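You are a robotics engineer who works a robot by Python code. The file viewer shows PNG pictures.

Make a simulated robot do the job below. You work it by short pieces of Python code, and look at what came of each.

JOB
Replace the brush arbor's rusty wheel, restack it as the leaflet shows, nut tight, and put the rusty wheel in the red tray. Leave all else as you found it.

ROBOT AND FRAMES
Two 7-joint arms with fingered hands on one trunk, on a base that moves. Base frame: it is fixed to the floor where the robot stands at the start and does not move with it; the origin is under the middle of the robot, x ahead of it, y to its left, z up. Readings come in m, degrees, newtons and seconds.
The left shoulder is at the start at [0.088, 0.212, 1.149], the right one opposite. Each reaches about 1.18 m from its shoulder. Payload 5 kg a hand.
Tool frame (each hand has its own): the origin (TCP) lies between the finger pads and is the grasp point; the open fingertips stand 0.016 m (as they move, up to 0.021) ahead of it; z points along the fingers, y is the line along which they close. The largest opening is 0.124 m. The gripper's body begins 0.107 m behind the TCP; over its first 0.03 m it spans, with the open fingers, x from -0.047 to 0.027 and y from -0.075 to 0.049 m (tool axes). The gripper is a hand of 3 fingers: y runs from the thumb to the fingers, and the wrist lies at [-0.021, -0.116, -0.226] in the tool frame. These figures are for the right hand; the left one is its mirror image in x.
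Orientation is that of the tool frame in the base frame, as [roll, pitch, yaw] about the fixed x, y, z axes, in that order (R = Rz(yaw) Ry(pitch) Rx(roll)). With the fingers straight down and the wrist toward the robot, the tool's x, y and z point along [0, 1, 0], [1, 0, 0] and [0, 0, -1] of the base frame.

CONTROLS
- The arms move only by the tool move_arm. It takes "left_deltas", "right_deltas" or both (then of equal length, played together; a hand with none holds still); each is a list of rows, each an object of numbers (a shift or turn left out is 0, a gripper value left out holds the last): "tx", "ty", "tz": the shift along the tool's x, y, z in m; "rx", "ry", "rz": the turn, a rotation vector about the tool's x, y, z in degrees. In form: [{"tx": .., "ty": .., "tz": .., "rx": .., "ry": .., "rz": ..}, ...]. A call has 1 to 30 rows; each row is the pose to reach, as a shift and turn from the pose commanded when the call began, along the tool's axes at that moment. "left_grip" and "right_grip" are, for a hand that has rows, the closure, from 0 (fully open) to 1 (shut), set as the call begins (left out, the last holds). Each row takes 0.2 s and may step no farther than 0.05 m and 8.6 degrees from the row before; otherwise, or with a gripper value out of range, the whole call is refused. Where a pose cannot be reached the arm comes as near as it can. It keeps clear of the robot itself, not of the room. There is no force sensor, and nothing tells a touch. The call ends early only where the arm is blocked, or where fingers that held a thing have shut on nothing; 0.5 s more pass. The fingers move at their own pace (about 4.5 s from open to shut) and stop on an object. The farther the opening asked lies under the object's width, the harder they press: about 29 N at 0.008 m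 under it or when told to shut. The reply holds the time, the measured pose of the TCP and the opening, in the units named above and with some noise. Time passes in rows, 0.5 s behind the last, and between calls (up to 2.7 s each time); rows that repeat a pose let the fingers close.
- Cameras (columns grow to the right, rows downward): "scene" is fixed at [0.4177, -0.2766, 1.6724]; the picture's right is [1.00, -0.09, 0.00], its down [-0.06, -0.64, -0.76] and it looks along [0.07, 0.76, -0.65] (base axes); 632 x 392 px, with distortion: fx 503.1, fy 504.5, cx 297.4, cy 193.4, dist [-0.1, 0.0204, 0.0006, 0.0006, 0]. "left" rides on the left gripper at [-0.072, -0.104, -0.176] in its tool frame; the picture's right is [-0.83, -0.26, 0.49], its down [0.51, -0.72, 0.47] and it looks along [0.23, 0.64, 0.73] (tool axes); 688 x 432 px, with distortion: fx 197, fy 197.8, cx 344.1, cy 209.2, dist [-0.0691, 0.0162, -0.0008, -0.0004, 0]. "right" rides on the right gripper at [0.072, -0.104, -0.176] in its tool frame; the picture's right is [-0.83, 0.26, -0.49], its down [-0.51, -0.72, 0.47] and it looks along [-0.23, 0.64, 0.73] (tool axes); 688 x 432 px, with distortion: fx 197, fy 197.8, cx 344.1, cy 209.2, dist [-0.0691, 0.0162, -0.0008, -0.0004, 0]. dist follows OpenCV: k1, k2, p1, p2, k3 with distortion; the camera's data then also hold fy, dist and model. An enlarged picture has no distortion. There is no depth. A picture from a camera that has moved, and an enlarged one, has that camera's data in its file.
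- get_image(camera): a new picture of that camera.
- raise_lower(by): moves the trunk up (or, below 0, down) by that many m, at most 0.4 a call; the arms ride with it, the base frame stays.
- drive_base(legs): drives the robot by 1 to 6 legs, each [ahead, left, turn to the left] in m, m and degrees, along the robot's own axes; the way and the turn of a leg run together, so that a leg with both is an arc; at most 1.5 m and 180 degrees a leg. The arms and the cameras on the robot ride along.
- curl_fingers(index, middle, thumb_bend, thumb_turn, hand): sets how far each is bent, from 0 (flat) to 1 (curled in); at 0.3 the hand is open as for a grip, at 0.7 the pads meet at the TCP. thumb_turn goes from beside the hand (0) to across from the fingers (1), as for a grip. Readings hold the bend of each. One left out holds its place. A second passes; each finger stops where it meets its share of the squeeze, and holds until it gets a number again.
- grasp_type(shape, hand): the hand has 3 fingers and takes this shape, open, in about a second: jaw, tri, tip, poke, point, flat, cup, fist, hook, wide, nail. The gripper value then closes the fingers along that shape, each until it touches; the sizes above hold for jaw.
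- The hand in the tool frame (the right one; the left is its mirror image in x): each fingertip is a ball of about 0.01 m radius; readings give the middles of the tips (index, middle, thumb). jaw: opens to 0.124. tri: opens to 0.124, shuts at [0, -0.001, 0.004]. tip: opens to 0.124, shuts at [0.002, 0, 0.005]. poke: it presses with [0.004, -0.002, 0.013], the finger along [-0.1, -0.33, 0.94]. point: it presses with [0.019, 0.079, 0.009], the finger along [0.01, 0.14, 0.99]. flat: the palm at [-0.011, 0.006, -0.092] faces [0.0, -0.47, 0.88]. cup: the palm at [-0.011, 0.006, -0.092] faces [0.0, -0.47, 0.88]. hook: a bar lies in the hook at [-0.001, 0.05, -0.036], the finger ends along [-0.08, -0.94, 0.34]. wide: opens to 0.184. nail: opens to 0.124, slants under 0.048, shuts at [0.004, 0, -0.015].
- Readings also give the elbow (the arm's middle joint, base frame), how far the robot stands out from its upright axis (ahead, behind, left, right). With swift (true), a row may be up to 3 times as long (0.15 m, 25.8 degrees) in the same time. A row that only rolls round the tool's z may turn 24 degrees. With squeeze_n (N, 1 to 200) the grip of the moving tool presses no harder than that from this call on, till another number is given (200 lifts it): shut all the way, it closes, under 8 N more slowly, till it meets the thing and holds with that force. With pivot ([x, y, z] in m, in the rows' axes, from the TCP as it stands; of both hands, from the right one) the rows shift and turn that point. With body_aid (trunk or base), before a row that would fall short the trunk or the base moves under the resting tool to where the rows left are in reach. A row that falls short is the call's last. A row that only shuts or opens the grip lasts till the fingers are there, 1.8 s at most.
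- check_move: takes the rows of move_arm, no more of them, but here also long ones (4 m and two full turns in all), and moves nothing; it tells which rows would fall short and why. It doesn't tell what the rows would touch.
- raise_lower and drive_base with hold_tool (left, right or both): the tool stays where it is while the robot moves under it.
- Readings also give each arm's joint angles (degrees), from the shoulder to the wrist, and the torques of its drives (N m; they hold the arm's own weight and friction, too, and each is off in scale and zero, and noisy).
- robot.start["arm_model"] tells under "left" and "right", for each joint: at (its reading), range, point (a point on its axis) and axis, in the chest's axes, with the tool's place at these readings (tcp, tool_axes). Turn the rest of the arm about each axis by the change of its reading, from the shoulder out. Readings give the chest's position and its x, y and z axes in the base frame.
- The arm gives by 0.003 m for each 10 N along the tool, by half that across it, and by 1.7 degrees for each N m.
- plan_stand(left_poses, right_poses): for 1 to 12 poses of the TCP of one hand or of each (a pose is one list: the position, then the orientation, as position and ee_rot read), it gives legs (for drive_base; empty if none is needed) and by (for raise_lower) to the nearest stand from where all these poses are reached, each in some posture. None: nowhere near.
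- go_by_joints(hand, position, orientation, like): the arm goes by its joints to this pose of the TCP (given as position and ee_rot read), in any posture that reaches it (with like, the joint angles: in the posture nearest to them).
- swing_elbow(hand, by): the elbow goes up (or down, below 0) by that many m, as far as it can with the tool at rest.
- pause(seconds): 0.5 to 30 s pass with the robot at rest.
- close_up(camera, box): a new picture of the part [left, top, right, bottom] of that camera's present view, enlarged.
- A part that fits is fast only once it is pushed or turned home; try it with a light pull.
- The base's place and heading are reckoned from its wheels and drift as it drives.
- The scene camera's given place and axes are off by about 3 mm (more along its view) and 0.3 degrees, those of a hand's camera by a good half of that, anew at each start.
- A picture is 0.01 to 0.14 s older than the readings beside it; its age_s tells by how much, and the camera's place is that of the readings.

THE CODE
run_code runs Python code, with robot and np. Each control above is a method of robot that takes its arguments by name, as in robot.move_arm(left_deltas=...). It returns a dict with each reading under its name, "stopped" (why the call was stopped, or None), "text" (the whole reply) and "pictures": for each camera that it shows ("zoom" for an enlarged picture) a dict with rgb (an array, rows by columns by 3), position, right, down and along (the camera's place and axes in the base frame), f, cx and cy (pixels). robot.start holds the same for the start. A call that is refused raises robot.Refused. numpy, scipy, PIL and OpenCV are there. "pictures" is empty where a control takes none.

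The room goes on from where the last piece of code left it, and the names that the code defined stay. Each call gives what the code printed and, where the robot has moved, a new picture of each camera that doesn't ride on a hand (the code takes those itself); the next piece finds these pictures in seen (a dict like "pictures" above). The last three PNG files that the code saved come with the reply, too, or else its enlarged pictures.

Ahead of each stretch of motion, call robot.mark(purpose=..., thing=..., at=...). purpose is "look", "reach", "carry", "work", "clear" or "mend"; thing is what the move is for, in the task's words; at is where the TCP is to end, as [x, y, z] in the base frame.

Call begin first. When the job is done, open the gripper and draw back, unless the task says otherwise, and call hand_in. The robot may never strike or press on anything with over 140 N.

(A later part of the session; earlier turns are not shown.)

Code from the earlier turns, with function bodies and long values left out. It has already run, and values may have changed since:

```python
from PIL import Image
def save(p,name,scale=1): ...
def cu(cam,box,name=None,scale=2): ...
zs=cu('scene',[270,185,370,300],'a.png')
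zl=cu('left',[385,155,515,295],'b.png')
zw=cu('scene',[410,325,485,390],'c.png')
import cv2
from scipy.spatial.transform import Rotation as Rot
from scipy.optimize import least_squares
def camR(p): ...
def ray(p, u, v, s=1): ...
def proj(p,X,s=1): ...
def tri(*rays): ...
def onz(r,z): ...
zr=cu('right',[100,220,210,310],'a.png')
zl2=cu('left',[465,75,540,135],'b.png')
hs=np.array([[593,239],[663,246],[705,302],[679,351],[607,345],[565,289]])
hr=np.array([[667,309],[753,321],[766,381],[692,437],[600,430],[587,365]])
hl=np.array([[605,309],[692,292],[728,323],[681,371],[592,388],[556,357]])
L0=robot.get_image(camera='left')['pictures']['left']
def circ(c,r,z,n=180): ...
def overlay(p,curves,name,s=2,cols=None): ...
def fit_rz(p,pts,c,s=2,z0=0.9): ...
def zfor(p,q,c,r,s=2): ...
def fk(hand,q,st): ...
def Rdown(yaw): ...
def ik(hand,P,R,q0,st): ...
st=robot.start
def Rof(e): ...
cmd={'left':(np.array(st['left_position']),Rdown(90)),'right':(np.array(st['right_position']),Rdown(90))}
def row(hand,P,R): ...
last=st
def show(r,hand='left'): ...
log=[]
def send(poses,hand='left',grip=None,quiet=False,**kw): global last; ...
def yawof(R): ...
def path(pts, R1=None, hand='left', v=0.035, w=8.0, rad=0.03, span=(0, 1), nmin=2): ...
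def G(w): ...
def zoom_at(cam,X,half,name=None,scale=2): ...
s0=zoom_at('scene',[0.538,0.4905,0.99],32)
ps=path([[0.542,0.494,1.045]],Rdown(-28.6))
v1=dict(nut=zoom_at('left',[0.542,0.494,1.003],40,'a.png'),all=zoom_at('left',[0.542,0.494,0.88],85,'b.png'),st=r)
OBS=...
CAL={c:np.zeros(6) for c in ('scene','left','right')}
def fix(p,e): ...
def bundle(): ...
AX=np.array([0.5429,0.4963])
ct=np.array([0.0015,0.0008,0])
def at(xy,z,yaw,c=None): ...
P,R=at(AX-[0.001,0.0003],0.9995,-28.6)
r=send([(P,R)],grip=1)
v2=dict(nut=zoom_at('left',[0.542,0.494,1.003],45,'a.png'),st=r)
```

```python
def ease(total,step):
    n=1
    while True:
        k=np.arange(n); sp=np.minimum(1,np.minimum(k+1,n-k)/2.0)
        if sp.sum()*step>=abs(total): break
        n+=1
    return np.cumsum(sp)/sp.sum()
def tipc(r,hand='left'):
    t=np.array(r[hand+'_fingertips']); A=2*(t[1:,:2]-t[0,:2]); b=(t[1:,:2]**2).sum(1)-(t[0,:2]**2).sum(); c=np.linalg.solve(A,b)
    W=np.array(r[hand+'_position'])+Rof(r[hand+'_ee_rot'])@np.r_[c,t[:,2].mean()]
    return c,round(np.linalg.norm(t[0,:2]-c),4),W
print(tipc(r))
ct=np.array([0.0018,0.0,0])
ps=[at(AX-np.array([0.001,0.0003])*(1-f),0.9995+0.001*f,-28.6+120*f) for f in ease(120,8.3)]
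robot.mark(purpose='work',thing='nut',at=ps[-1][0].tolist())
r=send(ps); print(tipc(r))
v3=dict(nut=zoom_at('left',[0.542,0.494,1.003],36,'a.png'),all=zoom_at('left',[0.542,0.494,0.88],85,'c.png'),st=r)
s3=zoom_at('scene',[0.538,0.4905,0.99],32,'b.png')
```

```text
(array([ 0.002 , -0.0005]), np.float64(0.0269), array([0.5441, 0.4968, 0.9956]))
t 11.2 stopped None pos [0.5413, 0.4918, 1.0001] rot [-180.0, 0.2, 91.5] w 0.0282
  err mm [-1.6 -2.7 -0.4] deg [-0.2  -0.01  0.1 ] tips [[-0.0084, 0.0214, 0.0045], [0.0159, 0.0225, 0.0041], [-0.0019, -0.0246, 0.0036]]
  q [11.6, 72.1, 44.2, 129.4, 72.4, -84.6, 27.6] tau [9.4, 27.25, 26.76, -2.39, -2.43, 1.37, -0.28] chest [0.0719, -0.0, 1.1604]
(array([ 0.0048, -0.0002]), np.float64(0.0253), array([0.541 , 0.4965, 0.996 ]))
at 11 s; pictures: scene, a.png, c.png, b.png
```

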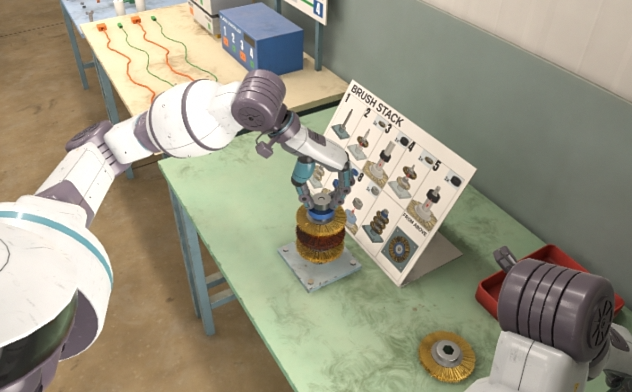

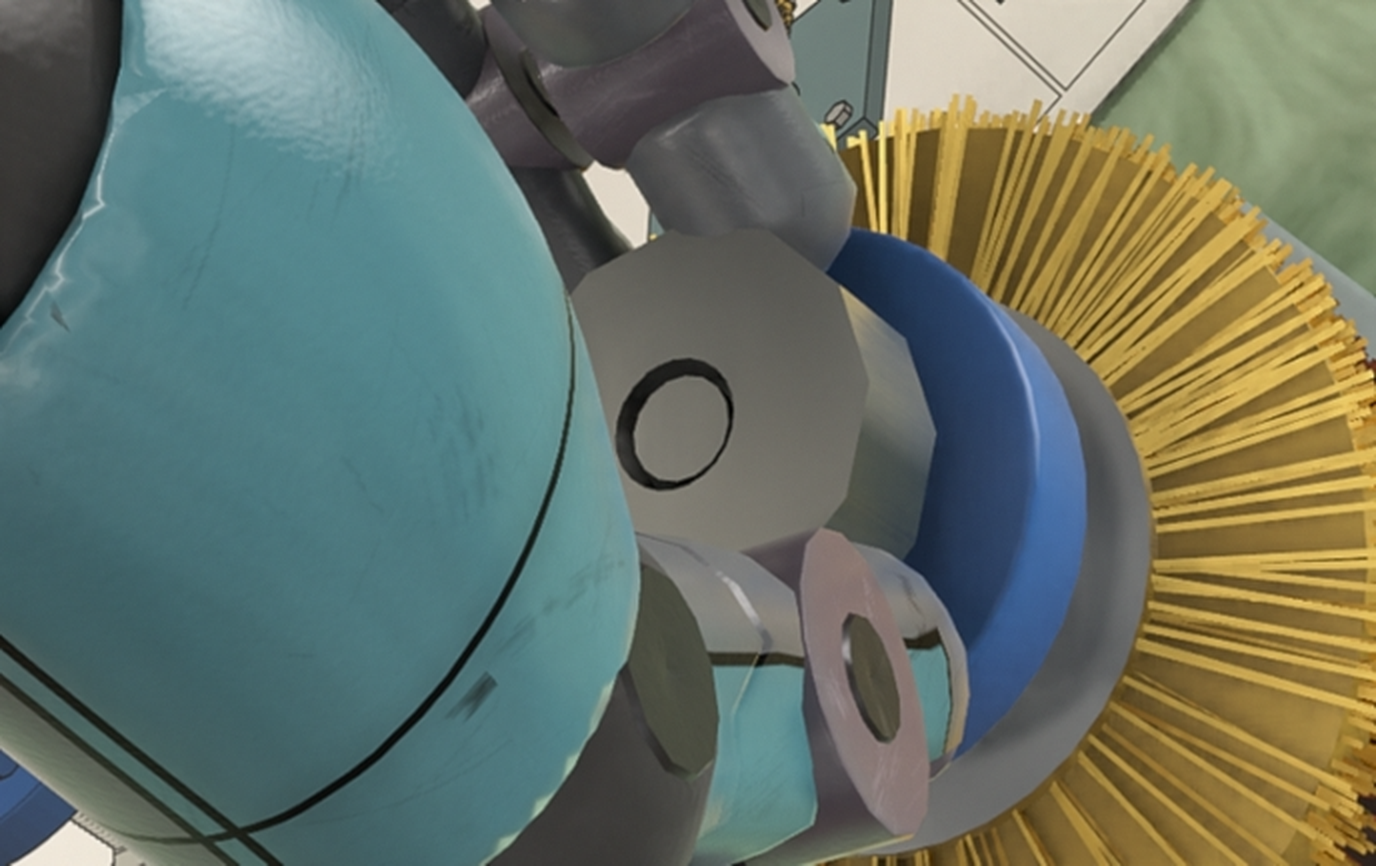

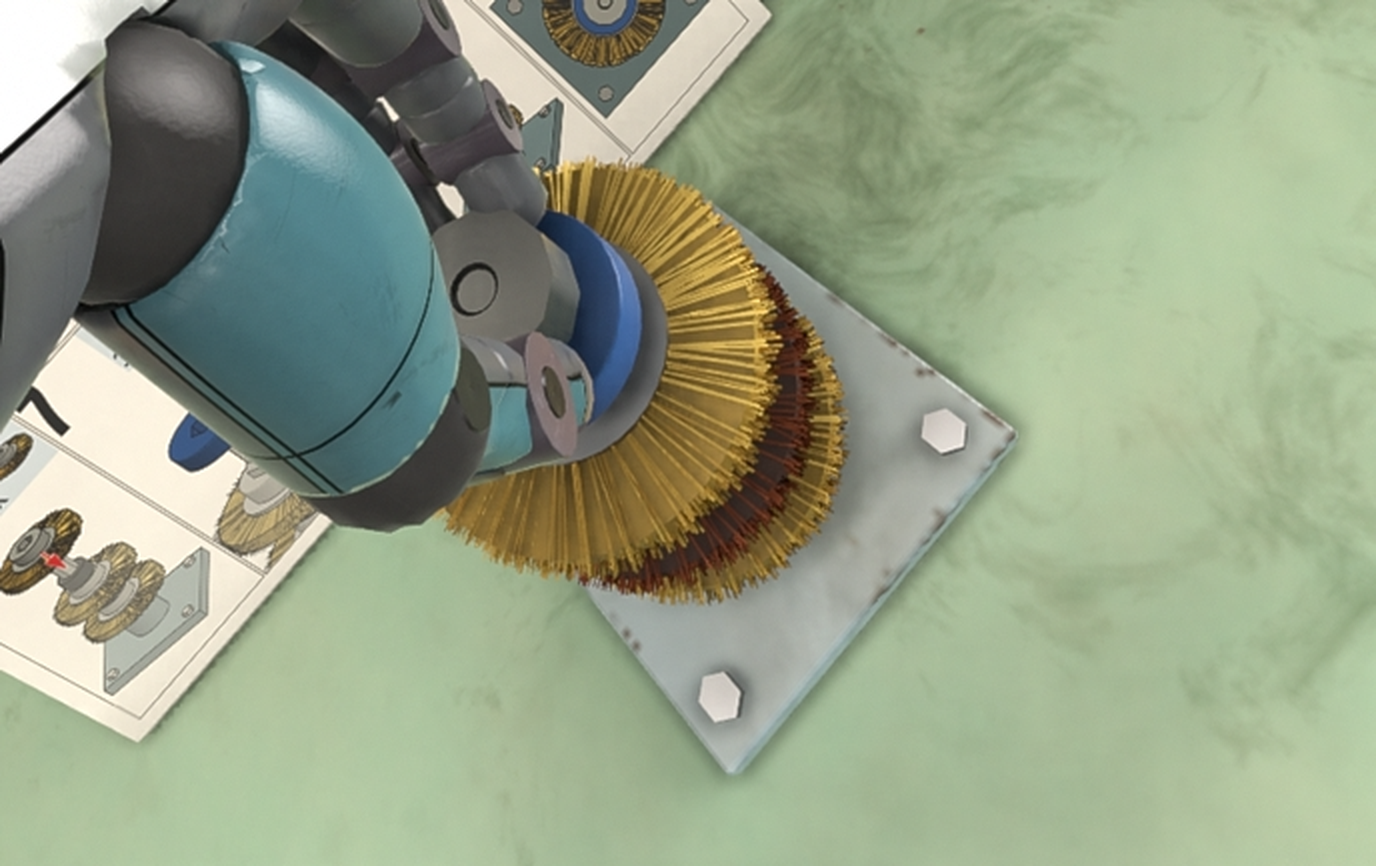

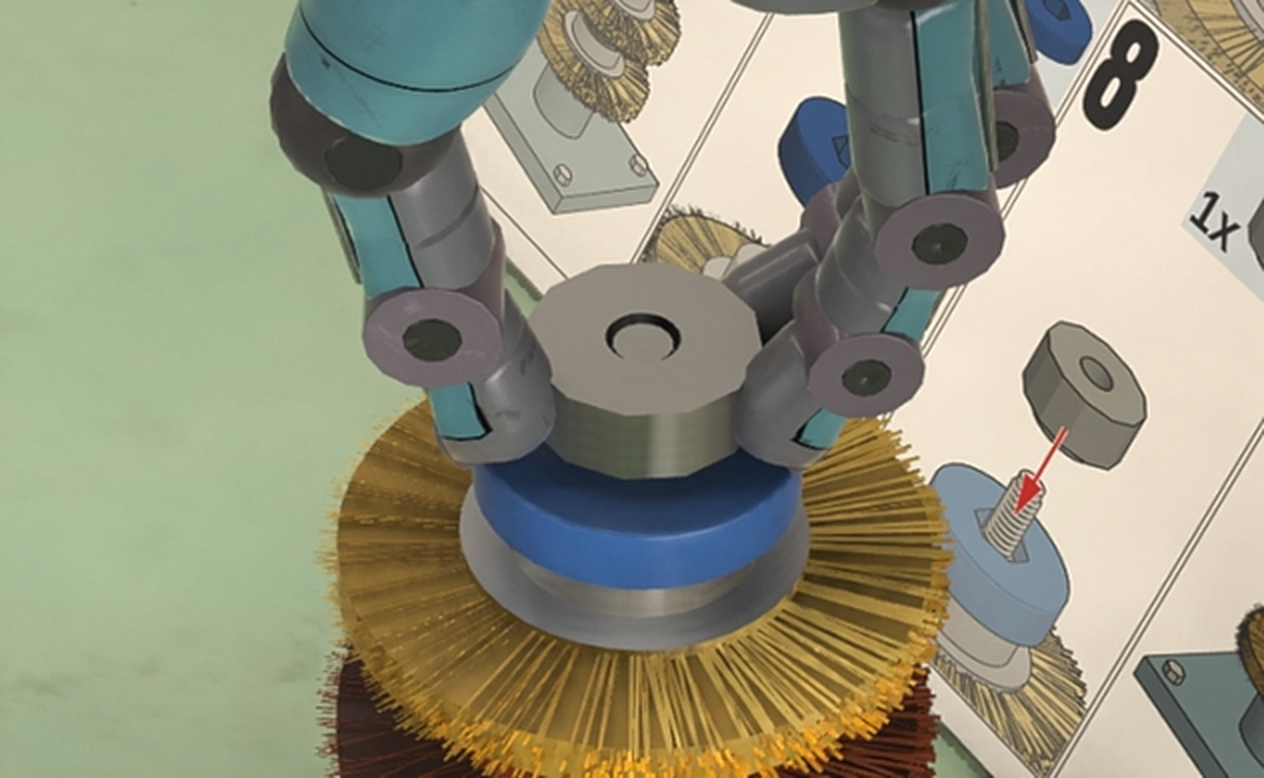

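```python
def crop(ps,box,name,s=2,k=3):
    ims=[Image.fromarray(p['rgb']).crop([b//s for b in box]) for p in ps]; w,h=ims[0].size
    out=Image.new('RGB',(w*s*k*len(ims),h*s*k))
    for i,im in enumerate(ims): out.paste(im.resize((w*s*k,h*s*k),Image.BICUBIC),(i*w*s*k,0))
    out.save(name)
crop([s0,s3],[510,240,780,500],'a.png')
print(s0['f'],s0['cx'],s0['cy'],s3['cx'],s3['cy'])
OBS+=[('l2','left',v2['nut'],'nut',718,440,2),('l3','left',v3['nut'],'nut',681.5,428.5,2),('l3','left',v3['all'],'bA',718.5,696,2),('l3','left',v3['all'],'bB',943,431,2),('l3','left',v3['all'],'leaf',773,13,2),('l3','left',v3['all'],'lb',605.5,93,2),('l3','left',v3['all'],'cA',731,775,2)]
X=bundle()
def intool(r,X,hand='left'): return Rof(r[hand+'_ee_rot']).T@(np.array(X)-np.array(r[hand+'_position']))
print(intool(v2['st'],X['nut']),intool(v3['st'],X['nut']))
```

```text
3059.8 174.9 136.3 174.9 136.3
scene [ 2.5 -0.   8.1] [0.25 0.1  0.07] sd [2.2 2.4 3.2]
left [-2.1  0.7 -0.7] [-0.1   0.08 -0.07] sd [1.  0.9 1.5]
right [0.4 0.5 0.7] [-0.02  0.03 -0.03] sd [1.7 1.3 2.2]
bA [0.4699 0.524  0.8395] [0.4 0.4 2.4]
bB [0.5154 0.4242 0.8389] [0.4 0.5 2.3]
bD [0.57   0.5694 0.8387] [0.6 0.4 2.8]
cA [0.4506 0.5306 0.8328] [0.4 0.4 2.4]
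hex [0.7528 0.2243 0.8466] [1.1 1.  2.4]
lb [0.6857 0.4771 0.8578] [0.7 0.5 2.4]
lc [0.7105 0.457  0.8817] [0.7 0.6 2.4]
leaf [0.703  0.399  0.8254] [0.8 0.6 2.5]
nut [0.5428 0.4966 1.0032] [0.2 0.3 2. ]
max res 1.068359195975622
[ 0.001   0.0002 -0.0036] [ 0.0048  0.0016 -0.0032]
at 11 s; pictures: a.png
```

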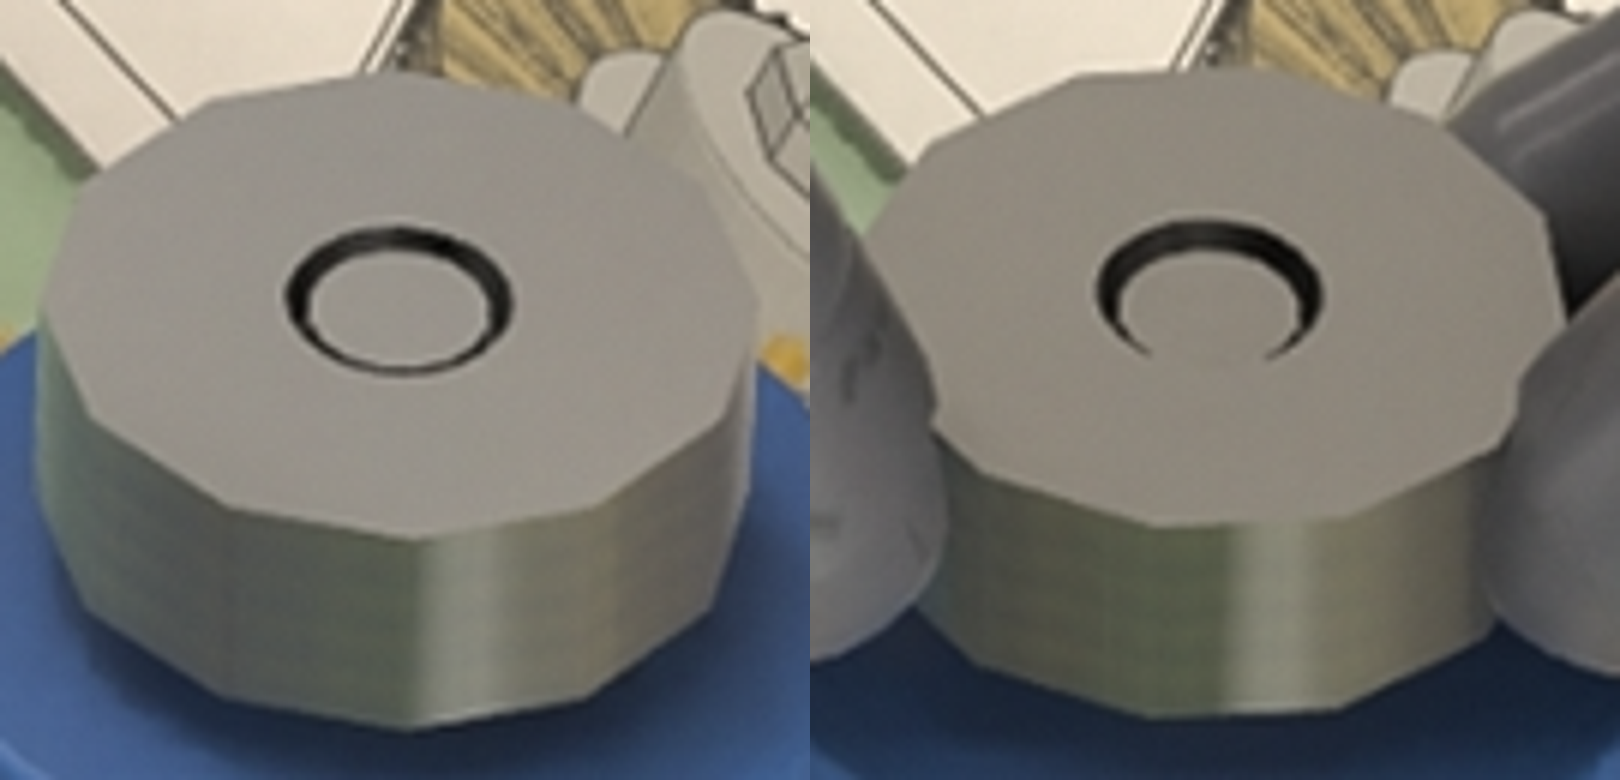

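```python
AX=np.array([0.5428,0.4966])
c0=ct.copy(); c1=np.array([0.0046,0.0014,0])
ps=[at(AX,1.0005+0.0006*f,91.4+120*f,c0+(c1-c0)*min(1,f*5)) for f in ease(120,8.3)]
robot.mark(purpose='work',thing='nut',at=ps[-1][0].tolist())
r=send(ps); print(tipc(r),intool(r,X['nut']))
v4=dict(nut=zoom_at('left',[0.542,0.494,1.003],36,'a.png'),all=zoom_at('left',[0.542,0.494,0.88],85,'c.png'),st=r)
s4=zoom_at('scene',[0.538,0.4905,0.99],32,'b.png')
```

```text
t 14.7 stopped None pos [0.5476, 0.4976, 1.0] rot [179.9, 0.4, -148.5] w 0.0283
  err mm [ 0.1 -0.2 -1.1] deg [ 0.29 -0.29  0.1 ] tips [[-0.0081, 0.021, 0.0041], [0.0148, 0.0235, 0.0062], [0.0013, -0.0254, 0.0029]]
  q [7.3, 122.9, 19.3, 118.0, 98.9, -102.9, 159.1] tau [16.46, 20.39, 21.45, -3.75, 0.01, -0.97, -0.15] chest [0.071, 0.0, 1.1603]
(array([ 0.0058, -0.0003]), np.float64(0.0255), array([0.5428, 0.4943, 0.9956])) [ 0.0046  0.0017 -0.0033]
at 15 s; pictures: scene, a.png, c.png, b.png
```

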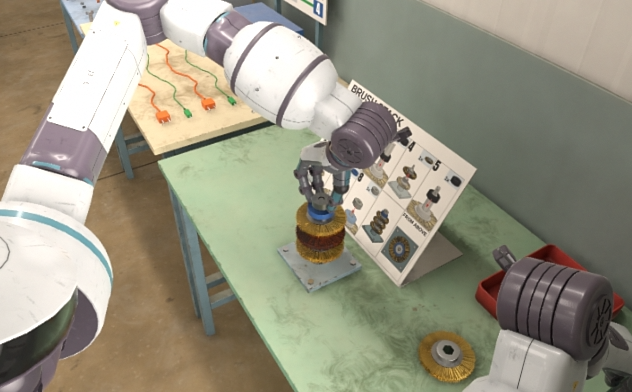

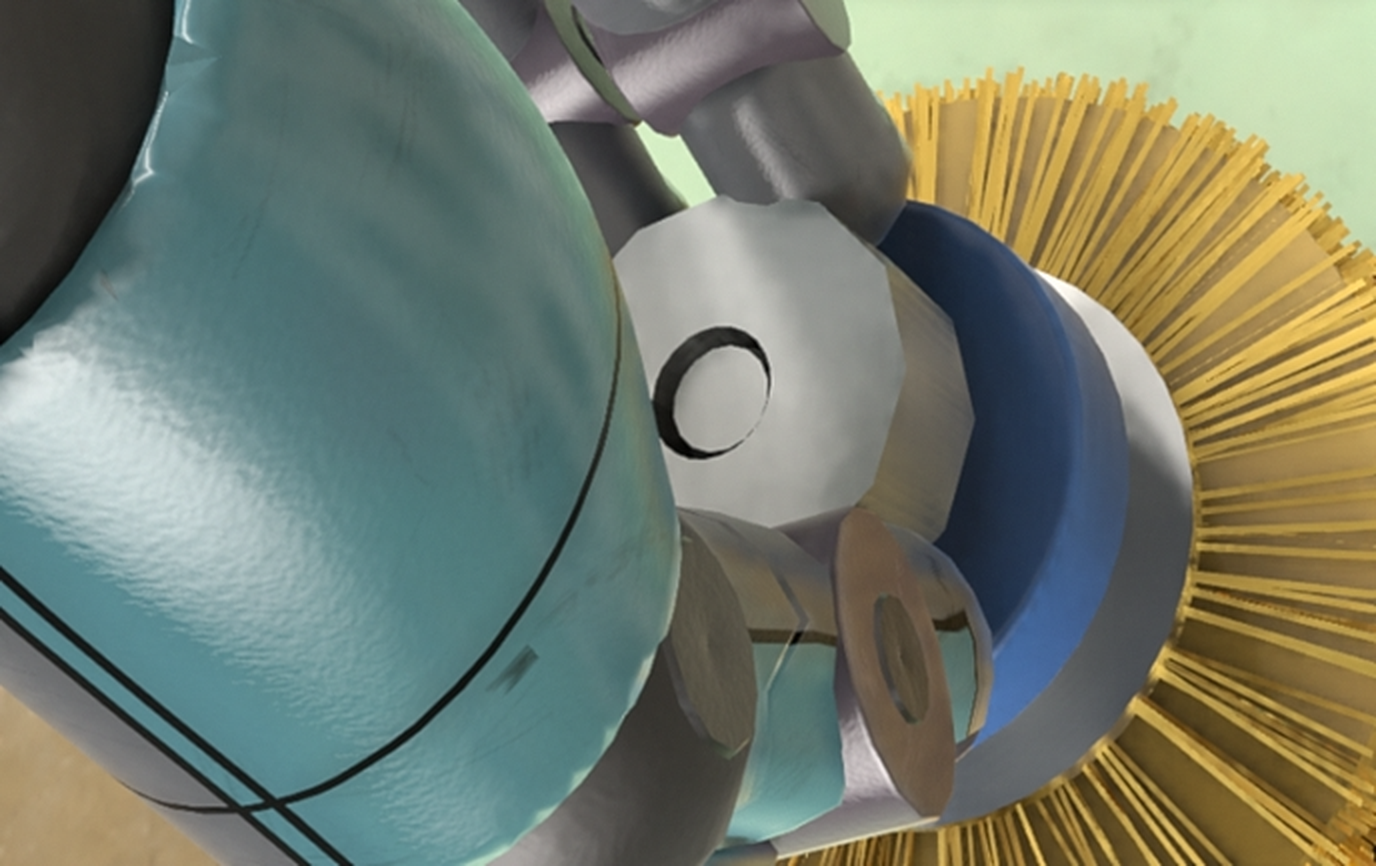

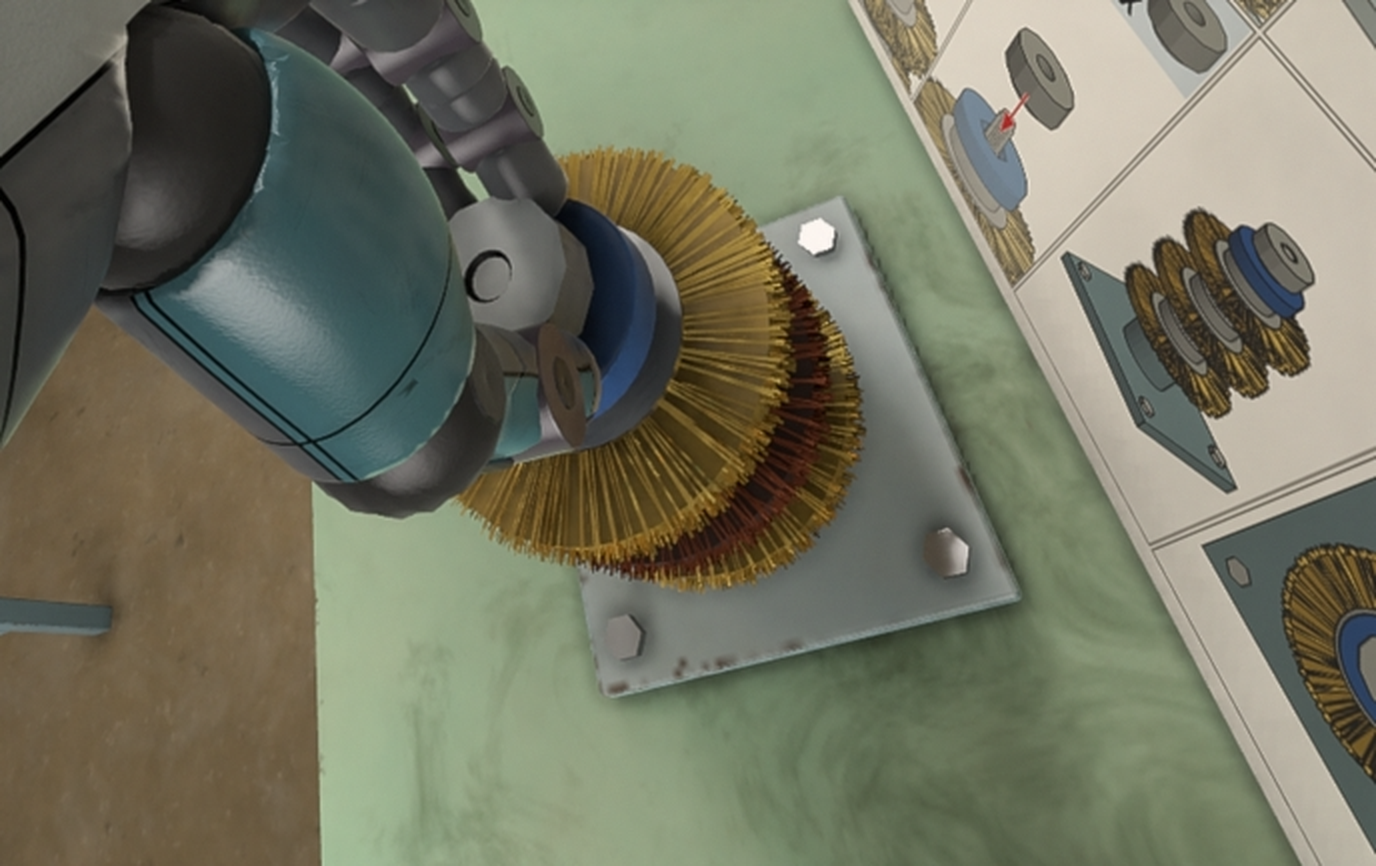

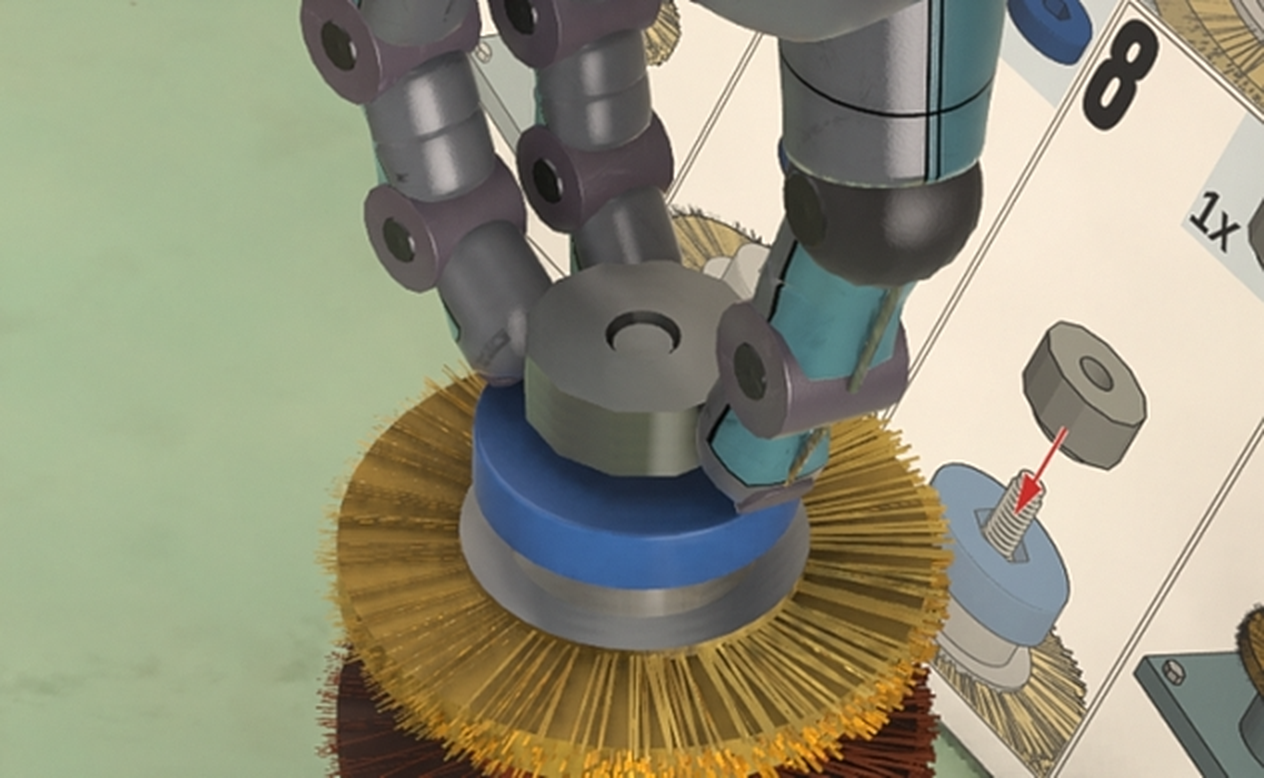

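```python
crop([s0,s3,s4],[590,290,700,400],'a.png',k=5)
OBS+=[('l4','left',v4['nut'],'nut',720.5,400,2),('l4','left',v4['all'],'bD',816,236,2),('l4','left',v4['all'],'bB',623.5,636,2),('l4','left',v4['all'],'lb',1238,570,2)]
X=bundle()
def fx(p,cam): return fix(p,CAL[cam])
from scipy.ndimage import map_coordinates, gaussian_filter
def topview(p,cam,c,z,half,n=700):
    # picture rectified on the plane z; up = +y, right = +x
    g=np.linspace(-half,half,n); Xg,Yg=np.meshgrid(g,-g)
    uv=proj(fx(p,cam),np.c_[c[0]+Xg.ravel(),c[1]+Yg.ravel(),np.full(n*n,z)]).astype(np.float32).reshape(n,n,2)
    return cv2.remap(p['rgb'],uv[...,0],uv[...,1],cv2.INTER_CUBIC)
def ngon(c,r,z,a0,n):
    a=np.radians(a0+np.arange(n+1)*360/n); return np.c_[c[0]+r*np.cos(a),c[1]+r*np.sin(a),np.full(n+1,z)]
N=X['nut']
def angs(p,cam,pts,z,c,m):
    d=np.array([onz(ray(fx(p,cam),*q,2),z) for q in pts])[:,:2]-c[:2]; return np.linalg.norm(d,axis=1),np.degrees(np.arctan2(d[:,1],d[:,0]))%m
print(angs(s4,'scene',[(625,412),(685,409),(566,394),(529,360),(598,265),(660,262)],N[2]+0.0015,N,30))
print(angs(v4['nut'],'left',[(724,194),(820,203),(885,266),(904,370),(869,489),(641,229)],N[2]+0.0015,N,30))
S=fx(s0,'scene')
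for n,q,rr_ in [('nut top',(648,420),.02),('nut bot',(647,483),.02),('blue top',(640,536),.0275),('blue bot',(640,588),.0275),('hub bot',(640,618),.0215),('flange',(638,649),.03)]:
    print(n,zfor(S,q,N,rr_))
Lf=fx(v4['nut'],'left')
for n,q,rr_ in [('nut top',(904,370),.02),('nut bot',(974,418),.02),('blue top',(1075,440),.0275),('blue bot',(1128,440),.0275),('flange',(1193,510),.03)]:
    print(n,zfor(Lf,q,N,rr_))
```

```text
scene [2.2 0.4 8.1] [0.27 0.12 0.07] sd [2.1 2.4 3.1]
left [-2.   0.5 -0.8] [-0.09  0.08 -0.03] sd [1.  0.9 1.5]
right [0.4 0.6 0.7] [-0.02  0.03 -0.03] sd [1.7 1.3 2.2]
bA [0.4699 0.5239 0.8397] [0.3 0.3 2.3]
bB [0.5155 0.4241 0.8388] [0.3 0.4 2.3]
bD [0.5699 0.5692 0.8391] [0.4 0.4 2.4]
cA [0.4507 0.5305 0.833 ] [0.4 0.4 2.4]
hex [0.7527 0.2241 0.8468] [1.  0.9 2.4]
lb [0.6857 0.477  0.858 ] [0.5 0.4 2.4]
lc [0.7105 0.4568 0.882 ] [0.7 0.5 2.3]
leaf [0.7029 0.3988 0.8256] [0.7 0.6 2.4]
nut [0.5427 0.4964 1.0034] [0.2 0.2 2. ]
max res 1.055275285391512
(array([0.0197, 0.0196, 0.0199, 0.0201, 0.0196, 0.0194]), array([13.952 , 13.1149, 13.0015, 12.8146, 15.1916, 13.8515]))
(array([0.0197, 0.0198, 0.0198, 0.0195, 0.0196, 0.02  ]), array([11.5188,  9.4186,  9.576 ,  9.071 ,  7.2755,  8.9327]))
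nut top 1.0037
nut bot 0.9898
blue top 0.9848
blue bot 0.9731
hub bot 0.9606
flange 0.9615
nut top 1.0059
nut bot 0.9916
blue top 0.9857
blue bot 0.9723
flange 0.9619
at 15 s; pictures: a.png
```

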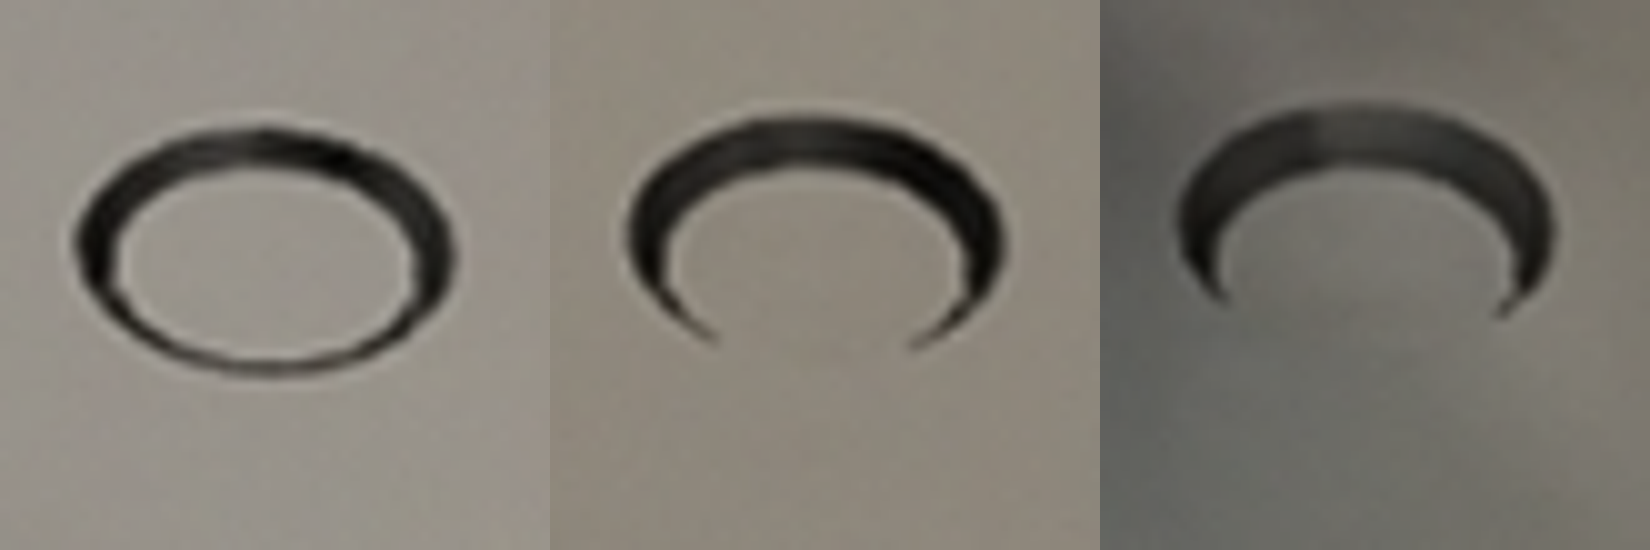

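```python
AX=N[:2].copy(); PITCH=0.00175
cur=dict(yaw=211.4,z=1.0011,c=c1.copy()); CT=np.array([0.002,0.0004,0])
def turn(yaw1,z1,step,grip=None,c=None,quiet=False,**kw):
    y0,z0,ca=cur['yaw'],cur['z'],cur['c']; cb=ca if c is None else np.array(c)
    ps=[at(AX,z0+(z1-z0)*f,y0+(yaw1-y0)*f,ca+(cb-ca)*min(1,3*f)) for f in ease(yaw1-y0,step)]
    if grip is not None: ps=[cmd['left']]+ps
    t0=last['t']
    r=send(ps,grip=grip,quiet=quiet,**kw)
    cur.update(yaw=yaw1,z=z1,c=cb); print('  rows',len(ps),'dt',round(r['t']-t0,1),'axis in tool',(intool(r,N)*1000).round(1),'w',r['left_width'])
    return r
robot.mark(purpose='reach',thing='nut',at=at(AX,1.002,-80,CT)[0].tolist())
try:
    r=turn(-80,1.002,20,grip=G(0.058),c=CT)
except robot.Refused as e: print('refused',e)
```

```text
t 21.9 stopped None pos [0.5416, 0.4979, 1.0029] rot [-179.9, -0.2, -79.9] w 0.0553
  err mm [-1.2 -0.6  0.9] deg [-0.18 -0.13  0.1 ] tips [[-0.0076, 0.0383, 0.0054], [0.0151, 0.0386, 0.0044], [-0.0004, -0.0405, 0.0035]]
  q [165.3, 69.8, -132.9, 100.4, 125.2, -115.0, -141.1] tau [17.75, -23.86, 23.08, -1.92, 0.57, -1.35, -0.02] chest [0.0703, -0.0012, 1.1598]
  rows 17 dt 7.2 axis in tool [ 1.7 -0.9 -0.5] w 0.0553
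at 22 s; pictures: scene
```

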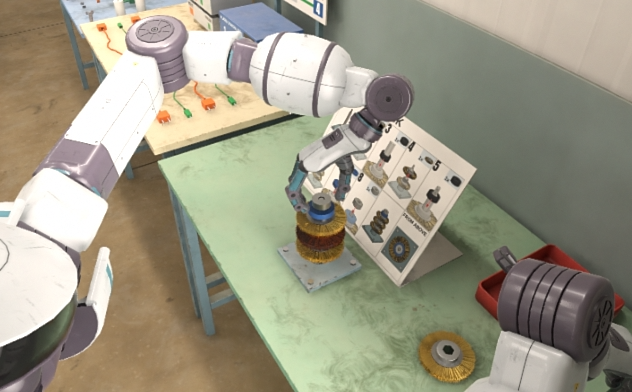

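```python
print(r['text'])
ps=[at(AX,1.002,y,CT) for y in np.arange(-70,221,10)]
print(robot.check_move(left_deltas=[row('left',*p) for p in ps])['text'])
v5=dict(nut=zoom_at('left',[0.542,0.494,1.003],36,'a.png'),all=zoom_at('left',[0.542,0.494,0.88],85),st=r)
s5=zoom_at('scene',[0.538,0.4905,0.99],32,'b.png')
```

```text
t: 21.9
left_position: [0.5416, 0.4979, 1.0029]
left_ee_rot: [-179.9, -0.2, -79.9]
left_width: 0.0553
left_shape: jaw
left_bend: [0.51, 0.51, 0.52, 1.0]
left_fingertips: [[-0.0076, 0.0383, 0.0054], [0.0151, 0.0386, 0.0044], [-0.0004, -0.0405, 0.0035]]
left_joint angles: [165.3, 69.8, -132.9, 100.4, 125.2, -115.0, -141.1]
left_joint torques: [17.75, -23.86, 23.08, -1.92, 0.57, -1.35, -0.02]
left_elbow: [0.2422, 0.6529, 1.2575]
right_position: [0.8048, 0.0119, 1.0629]
right_ee_rot: [-180.0, 0.0, 90.0]
right_width: 0.1238
right_shape: jaw
right_bend: [0.3, 0.3, 0.3, 0.97]
right_fingertips: [[0.0104, 0.0716, 0.004], [-0.0153, 0.0712, 0.0053], [0.0002, -0.0724, 0.0027]]
right_joint angles: [97.6, 9.7, -36.2, 99.5, 25.8, -115.1, 41.7]
right_joint torques: [42.09, -4.16, 12.28, 7.06, -0.5, 0.98, 0.15]
right_elbow: [0.53, -0.273, 0.9717]
left joints allow a turn about the tool's z of: [10.0, -250.0]
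trunk travel left (down, up): [-0.341, 0.223]
robot x, y, heading: [0.0029, -0.0011, 0.1]
stands out: [0.9, 0.287, 0.739, 0.354]
chest position: [0.0703, -0.0012, 1.1598]
chest axes: [[0.8385, 0.0001, -0.545], [0.0, 1.0, 0.0002], [0.545, -0.0002, 0.8385]]
left hand would fall short: row 19, 20, 21, 22, 23, 24, 25, 26, 27, 28, 29, 30 (row 19: joint 1, 6 at its end (1 is at the shoulder); short by 0.001 m and 154.0 degrees; another posture of the arm reaches the last pose; with body_aid the robot looks for a place from which the rows are in reach)
left fingertips at the last pose, as now bent (base frame): [[0.525, 0.533, 0.998], [0.508, 0.518, 0.998], [0.57, 0.467, 0.999]]
at 22 s; pictures: scene, a.png, b.png
```

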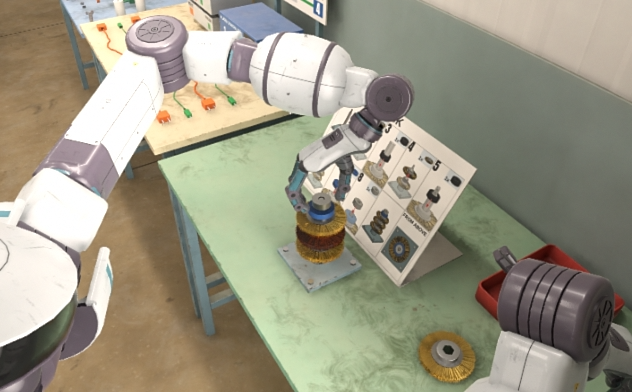

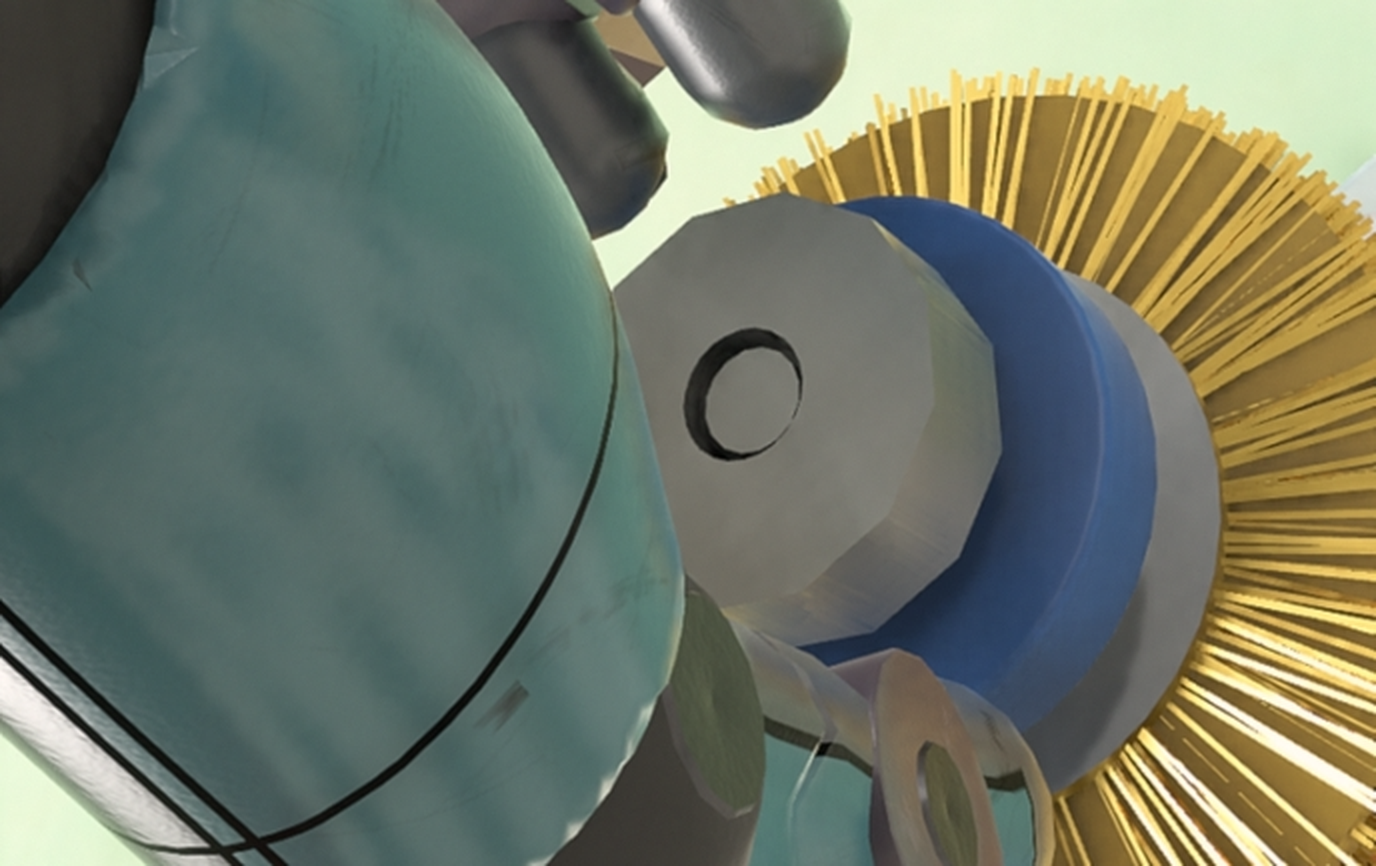

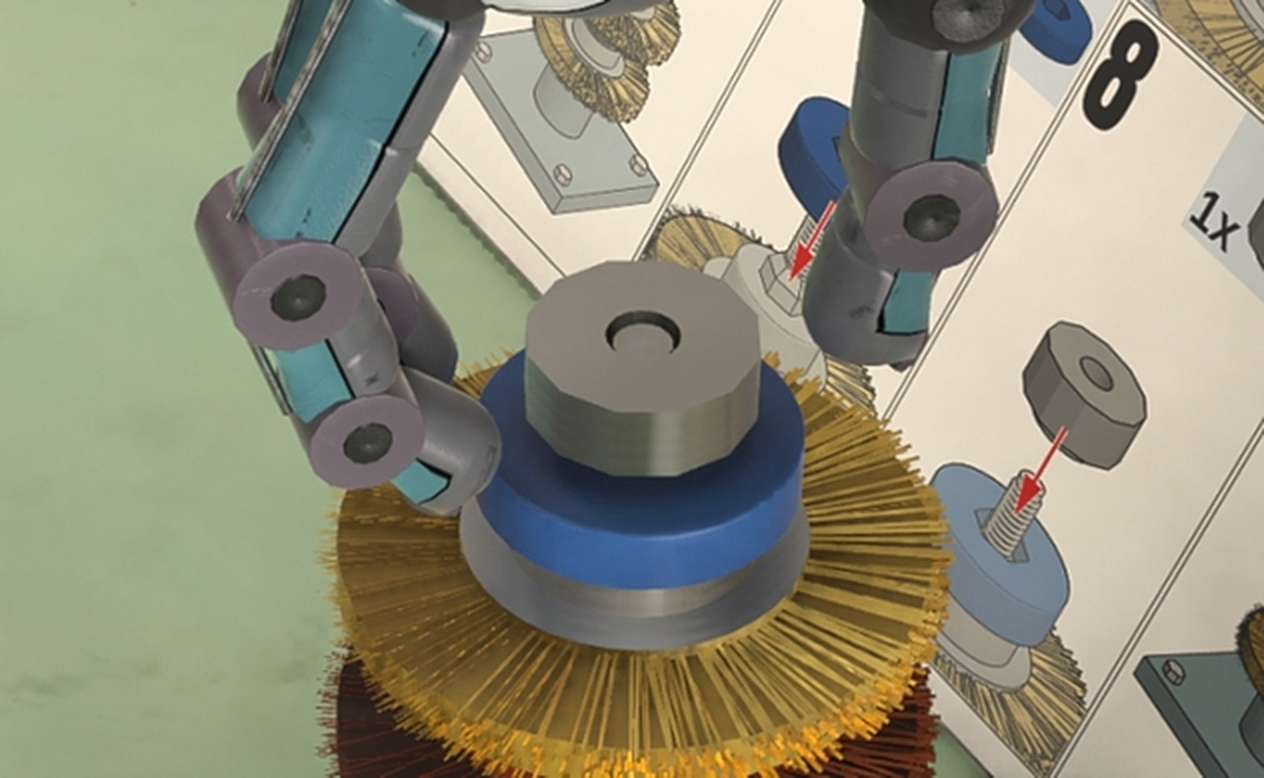

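```python
def rows_of(hand,poses):
    out=[]; prev=np.zeros(3)
    for P,R in poses:
        d=row(hand,P,R); w=np.array([d['rx'],d['ry'],d['rz']]); n=np.linalg.norm(w)
        if n>1:
            alt=w-360*w/n
            if np.linalg.norm(alt-prev)<np.linalg.norm(w-prev): w=alt
        prev=w; d.update(rx=float(w[0]),ry=float(w[1]),rz=float(w[2])); out.append(d)
    return out
def send(poses,hand='left',grip=None,quiet=False,**kw):
    global last
    a={hand+'_deltas':rows_of(hand,poses)}
    if grip is not None: a[hand+'_grip']=float(grip)
    r=robot.move_arm(**a,**kw); last=r
    cmd[hand]=(np.array(poses[-1][0],float),poses[-1][1])
    log.append((cmd[hand],{k:v for k,v in r.items() if k!='pictures'}))
    if not quiet: show(r,hand)
    P,R=cmd[hand]
    if r['stopped'] or np.degrees(Rot.from_matrix(Rof(r[hand+'_ee_rot'])@R.T).magnitude())>4: print(r['text']); raise RuntimeError('stopped')
    return r
def chk(ps,hand='left'): print(robot.check_move(**{hand+'_deltas':rows_of(hand,ps)})['text'].split('\n')[0])
chk([at(AX,1.002,y,CT) for y in np.arange(-70,221,10)])
OBS+=[('l5','left',v5['nut'],'nut',752.5,401,2)]
X=bundle(); N=X['nut']
```

```text
left hand would fall short: row 27, 28, 29, 30 (row 27: joint 1, 6 at its end (1 is at the shoulder); short by 0.001 m and 9.0 degrees; another posture of the arm reaches the last pose; with body_aid the robot looks for a place from which the rows are in reach)
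scene [2.1 0.4 8. ] [0.27 0.11 0.07] sd [2.1 2.4 3.1]
left [-2.1  0.8 -0.7] [-0.1   0.07 -0.03] sd [1.  0.9 1.5]
right [0.4 0.5 0.6] [-0.02  0.03 -0.03] sd [1.7 1.3 2.2]
bA [0.4698 0.5242 0.8393] [0.3 0.3 2.3]
bB [0.5154 0.4244 0.8383] [0.3 0.4 2.3]
bD [0.5698 0.5696 0.8387] [0.4 0.4 2.4]
cA [0.4505 0.5308 0.8325] [0.4 0.3 2.4]
hex [0.7528 0.2244 0.8462] [1.  0.9 2.4]
lb [0.6857 0.4774 0.8576] [0.5 0.4 2.4]
lc [0.7105 0.4572 0.8815] [0.7 0.5 2.3]
leaf [0.7029 0.3991 0.8251] [0.7 0.6 2.4]
nut [0.5427 0.4968 1.0031] [0.2 0.2 2. ]
max res 1.127247068322864
at 22 s; pictures: scene
```

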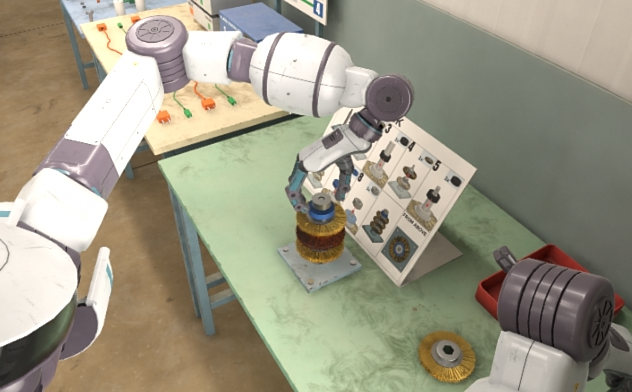

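```python
AX=N[:2].copy()
robot.mark(purpose='work',thing='nut',at=at(AX,1.0035,170,CT)[0].tolist())
r=turn(170,1.0037,10,grip=1,squeeze_n=15)
v6=dict(nut=zoom_at('left',[0.542,0.494,1.003],36,'a.png'),st=r)
s6=zoom_at('scene',[0.538,0.4905,0.99],32,'b.png')
crop([s0,s5,s6],[590,290,700,400],'c.png',k=5)
```

```text
t 29.3 stopped None pos [0.5457, 0.4947, 1.0042] rot [-179.8, 0.1, 169.9] w 0.0323
  err mm [ 1.1 -1.3  0.5] deg [-0.21 -0.06 -0.1 ] tips [[-0.008, 0.0236, 0.0037], [0.0168, 0.0214, 0.004], [0.0008, -0.0277, 0.0027]]
  q [154.3, 82.6, -111.4, 129.6, 67.1, -115.0, 117.9] tau [12.9, -18.48, 23.48, -2.85, -1.18, -1.12, 0.11] chest [0.0706, -0.001, 1.1596]
  rows 27 dt 7.4 axis in tool [3.4 1.5 1.1] w 0.0323
at 29 s; pictures: scene, a.png, b.png, c.png
```

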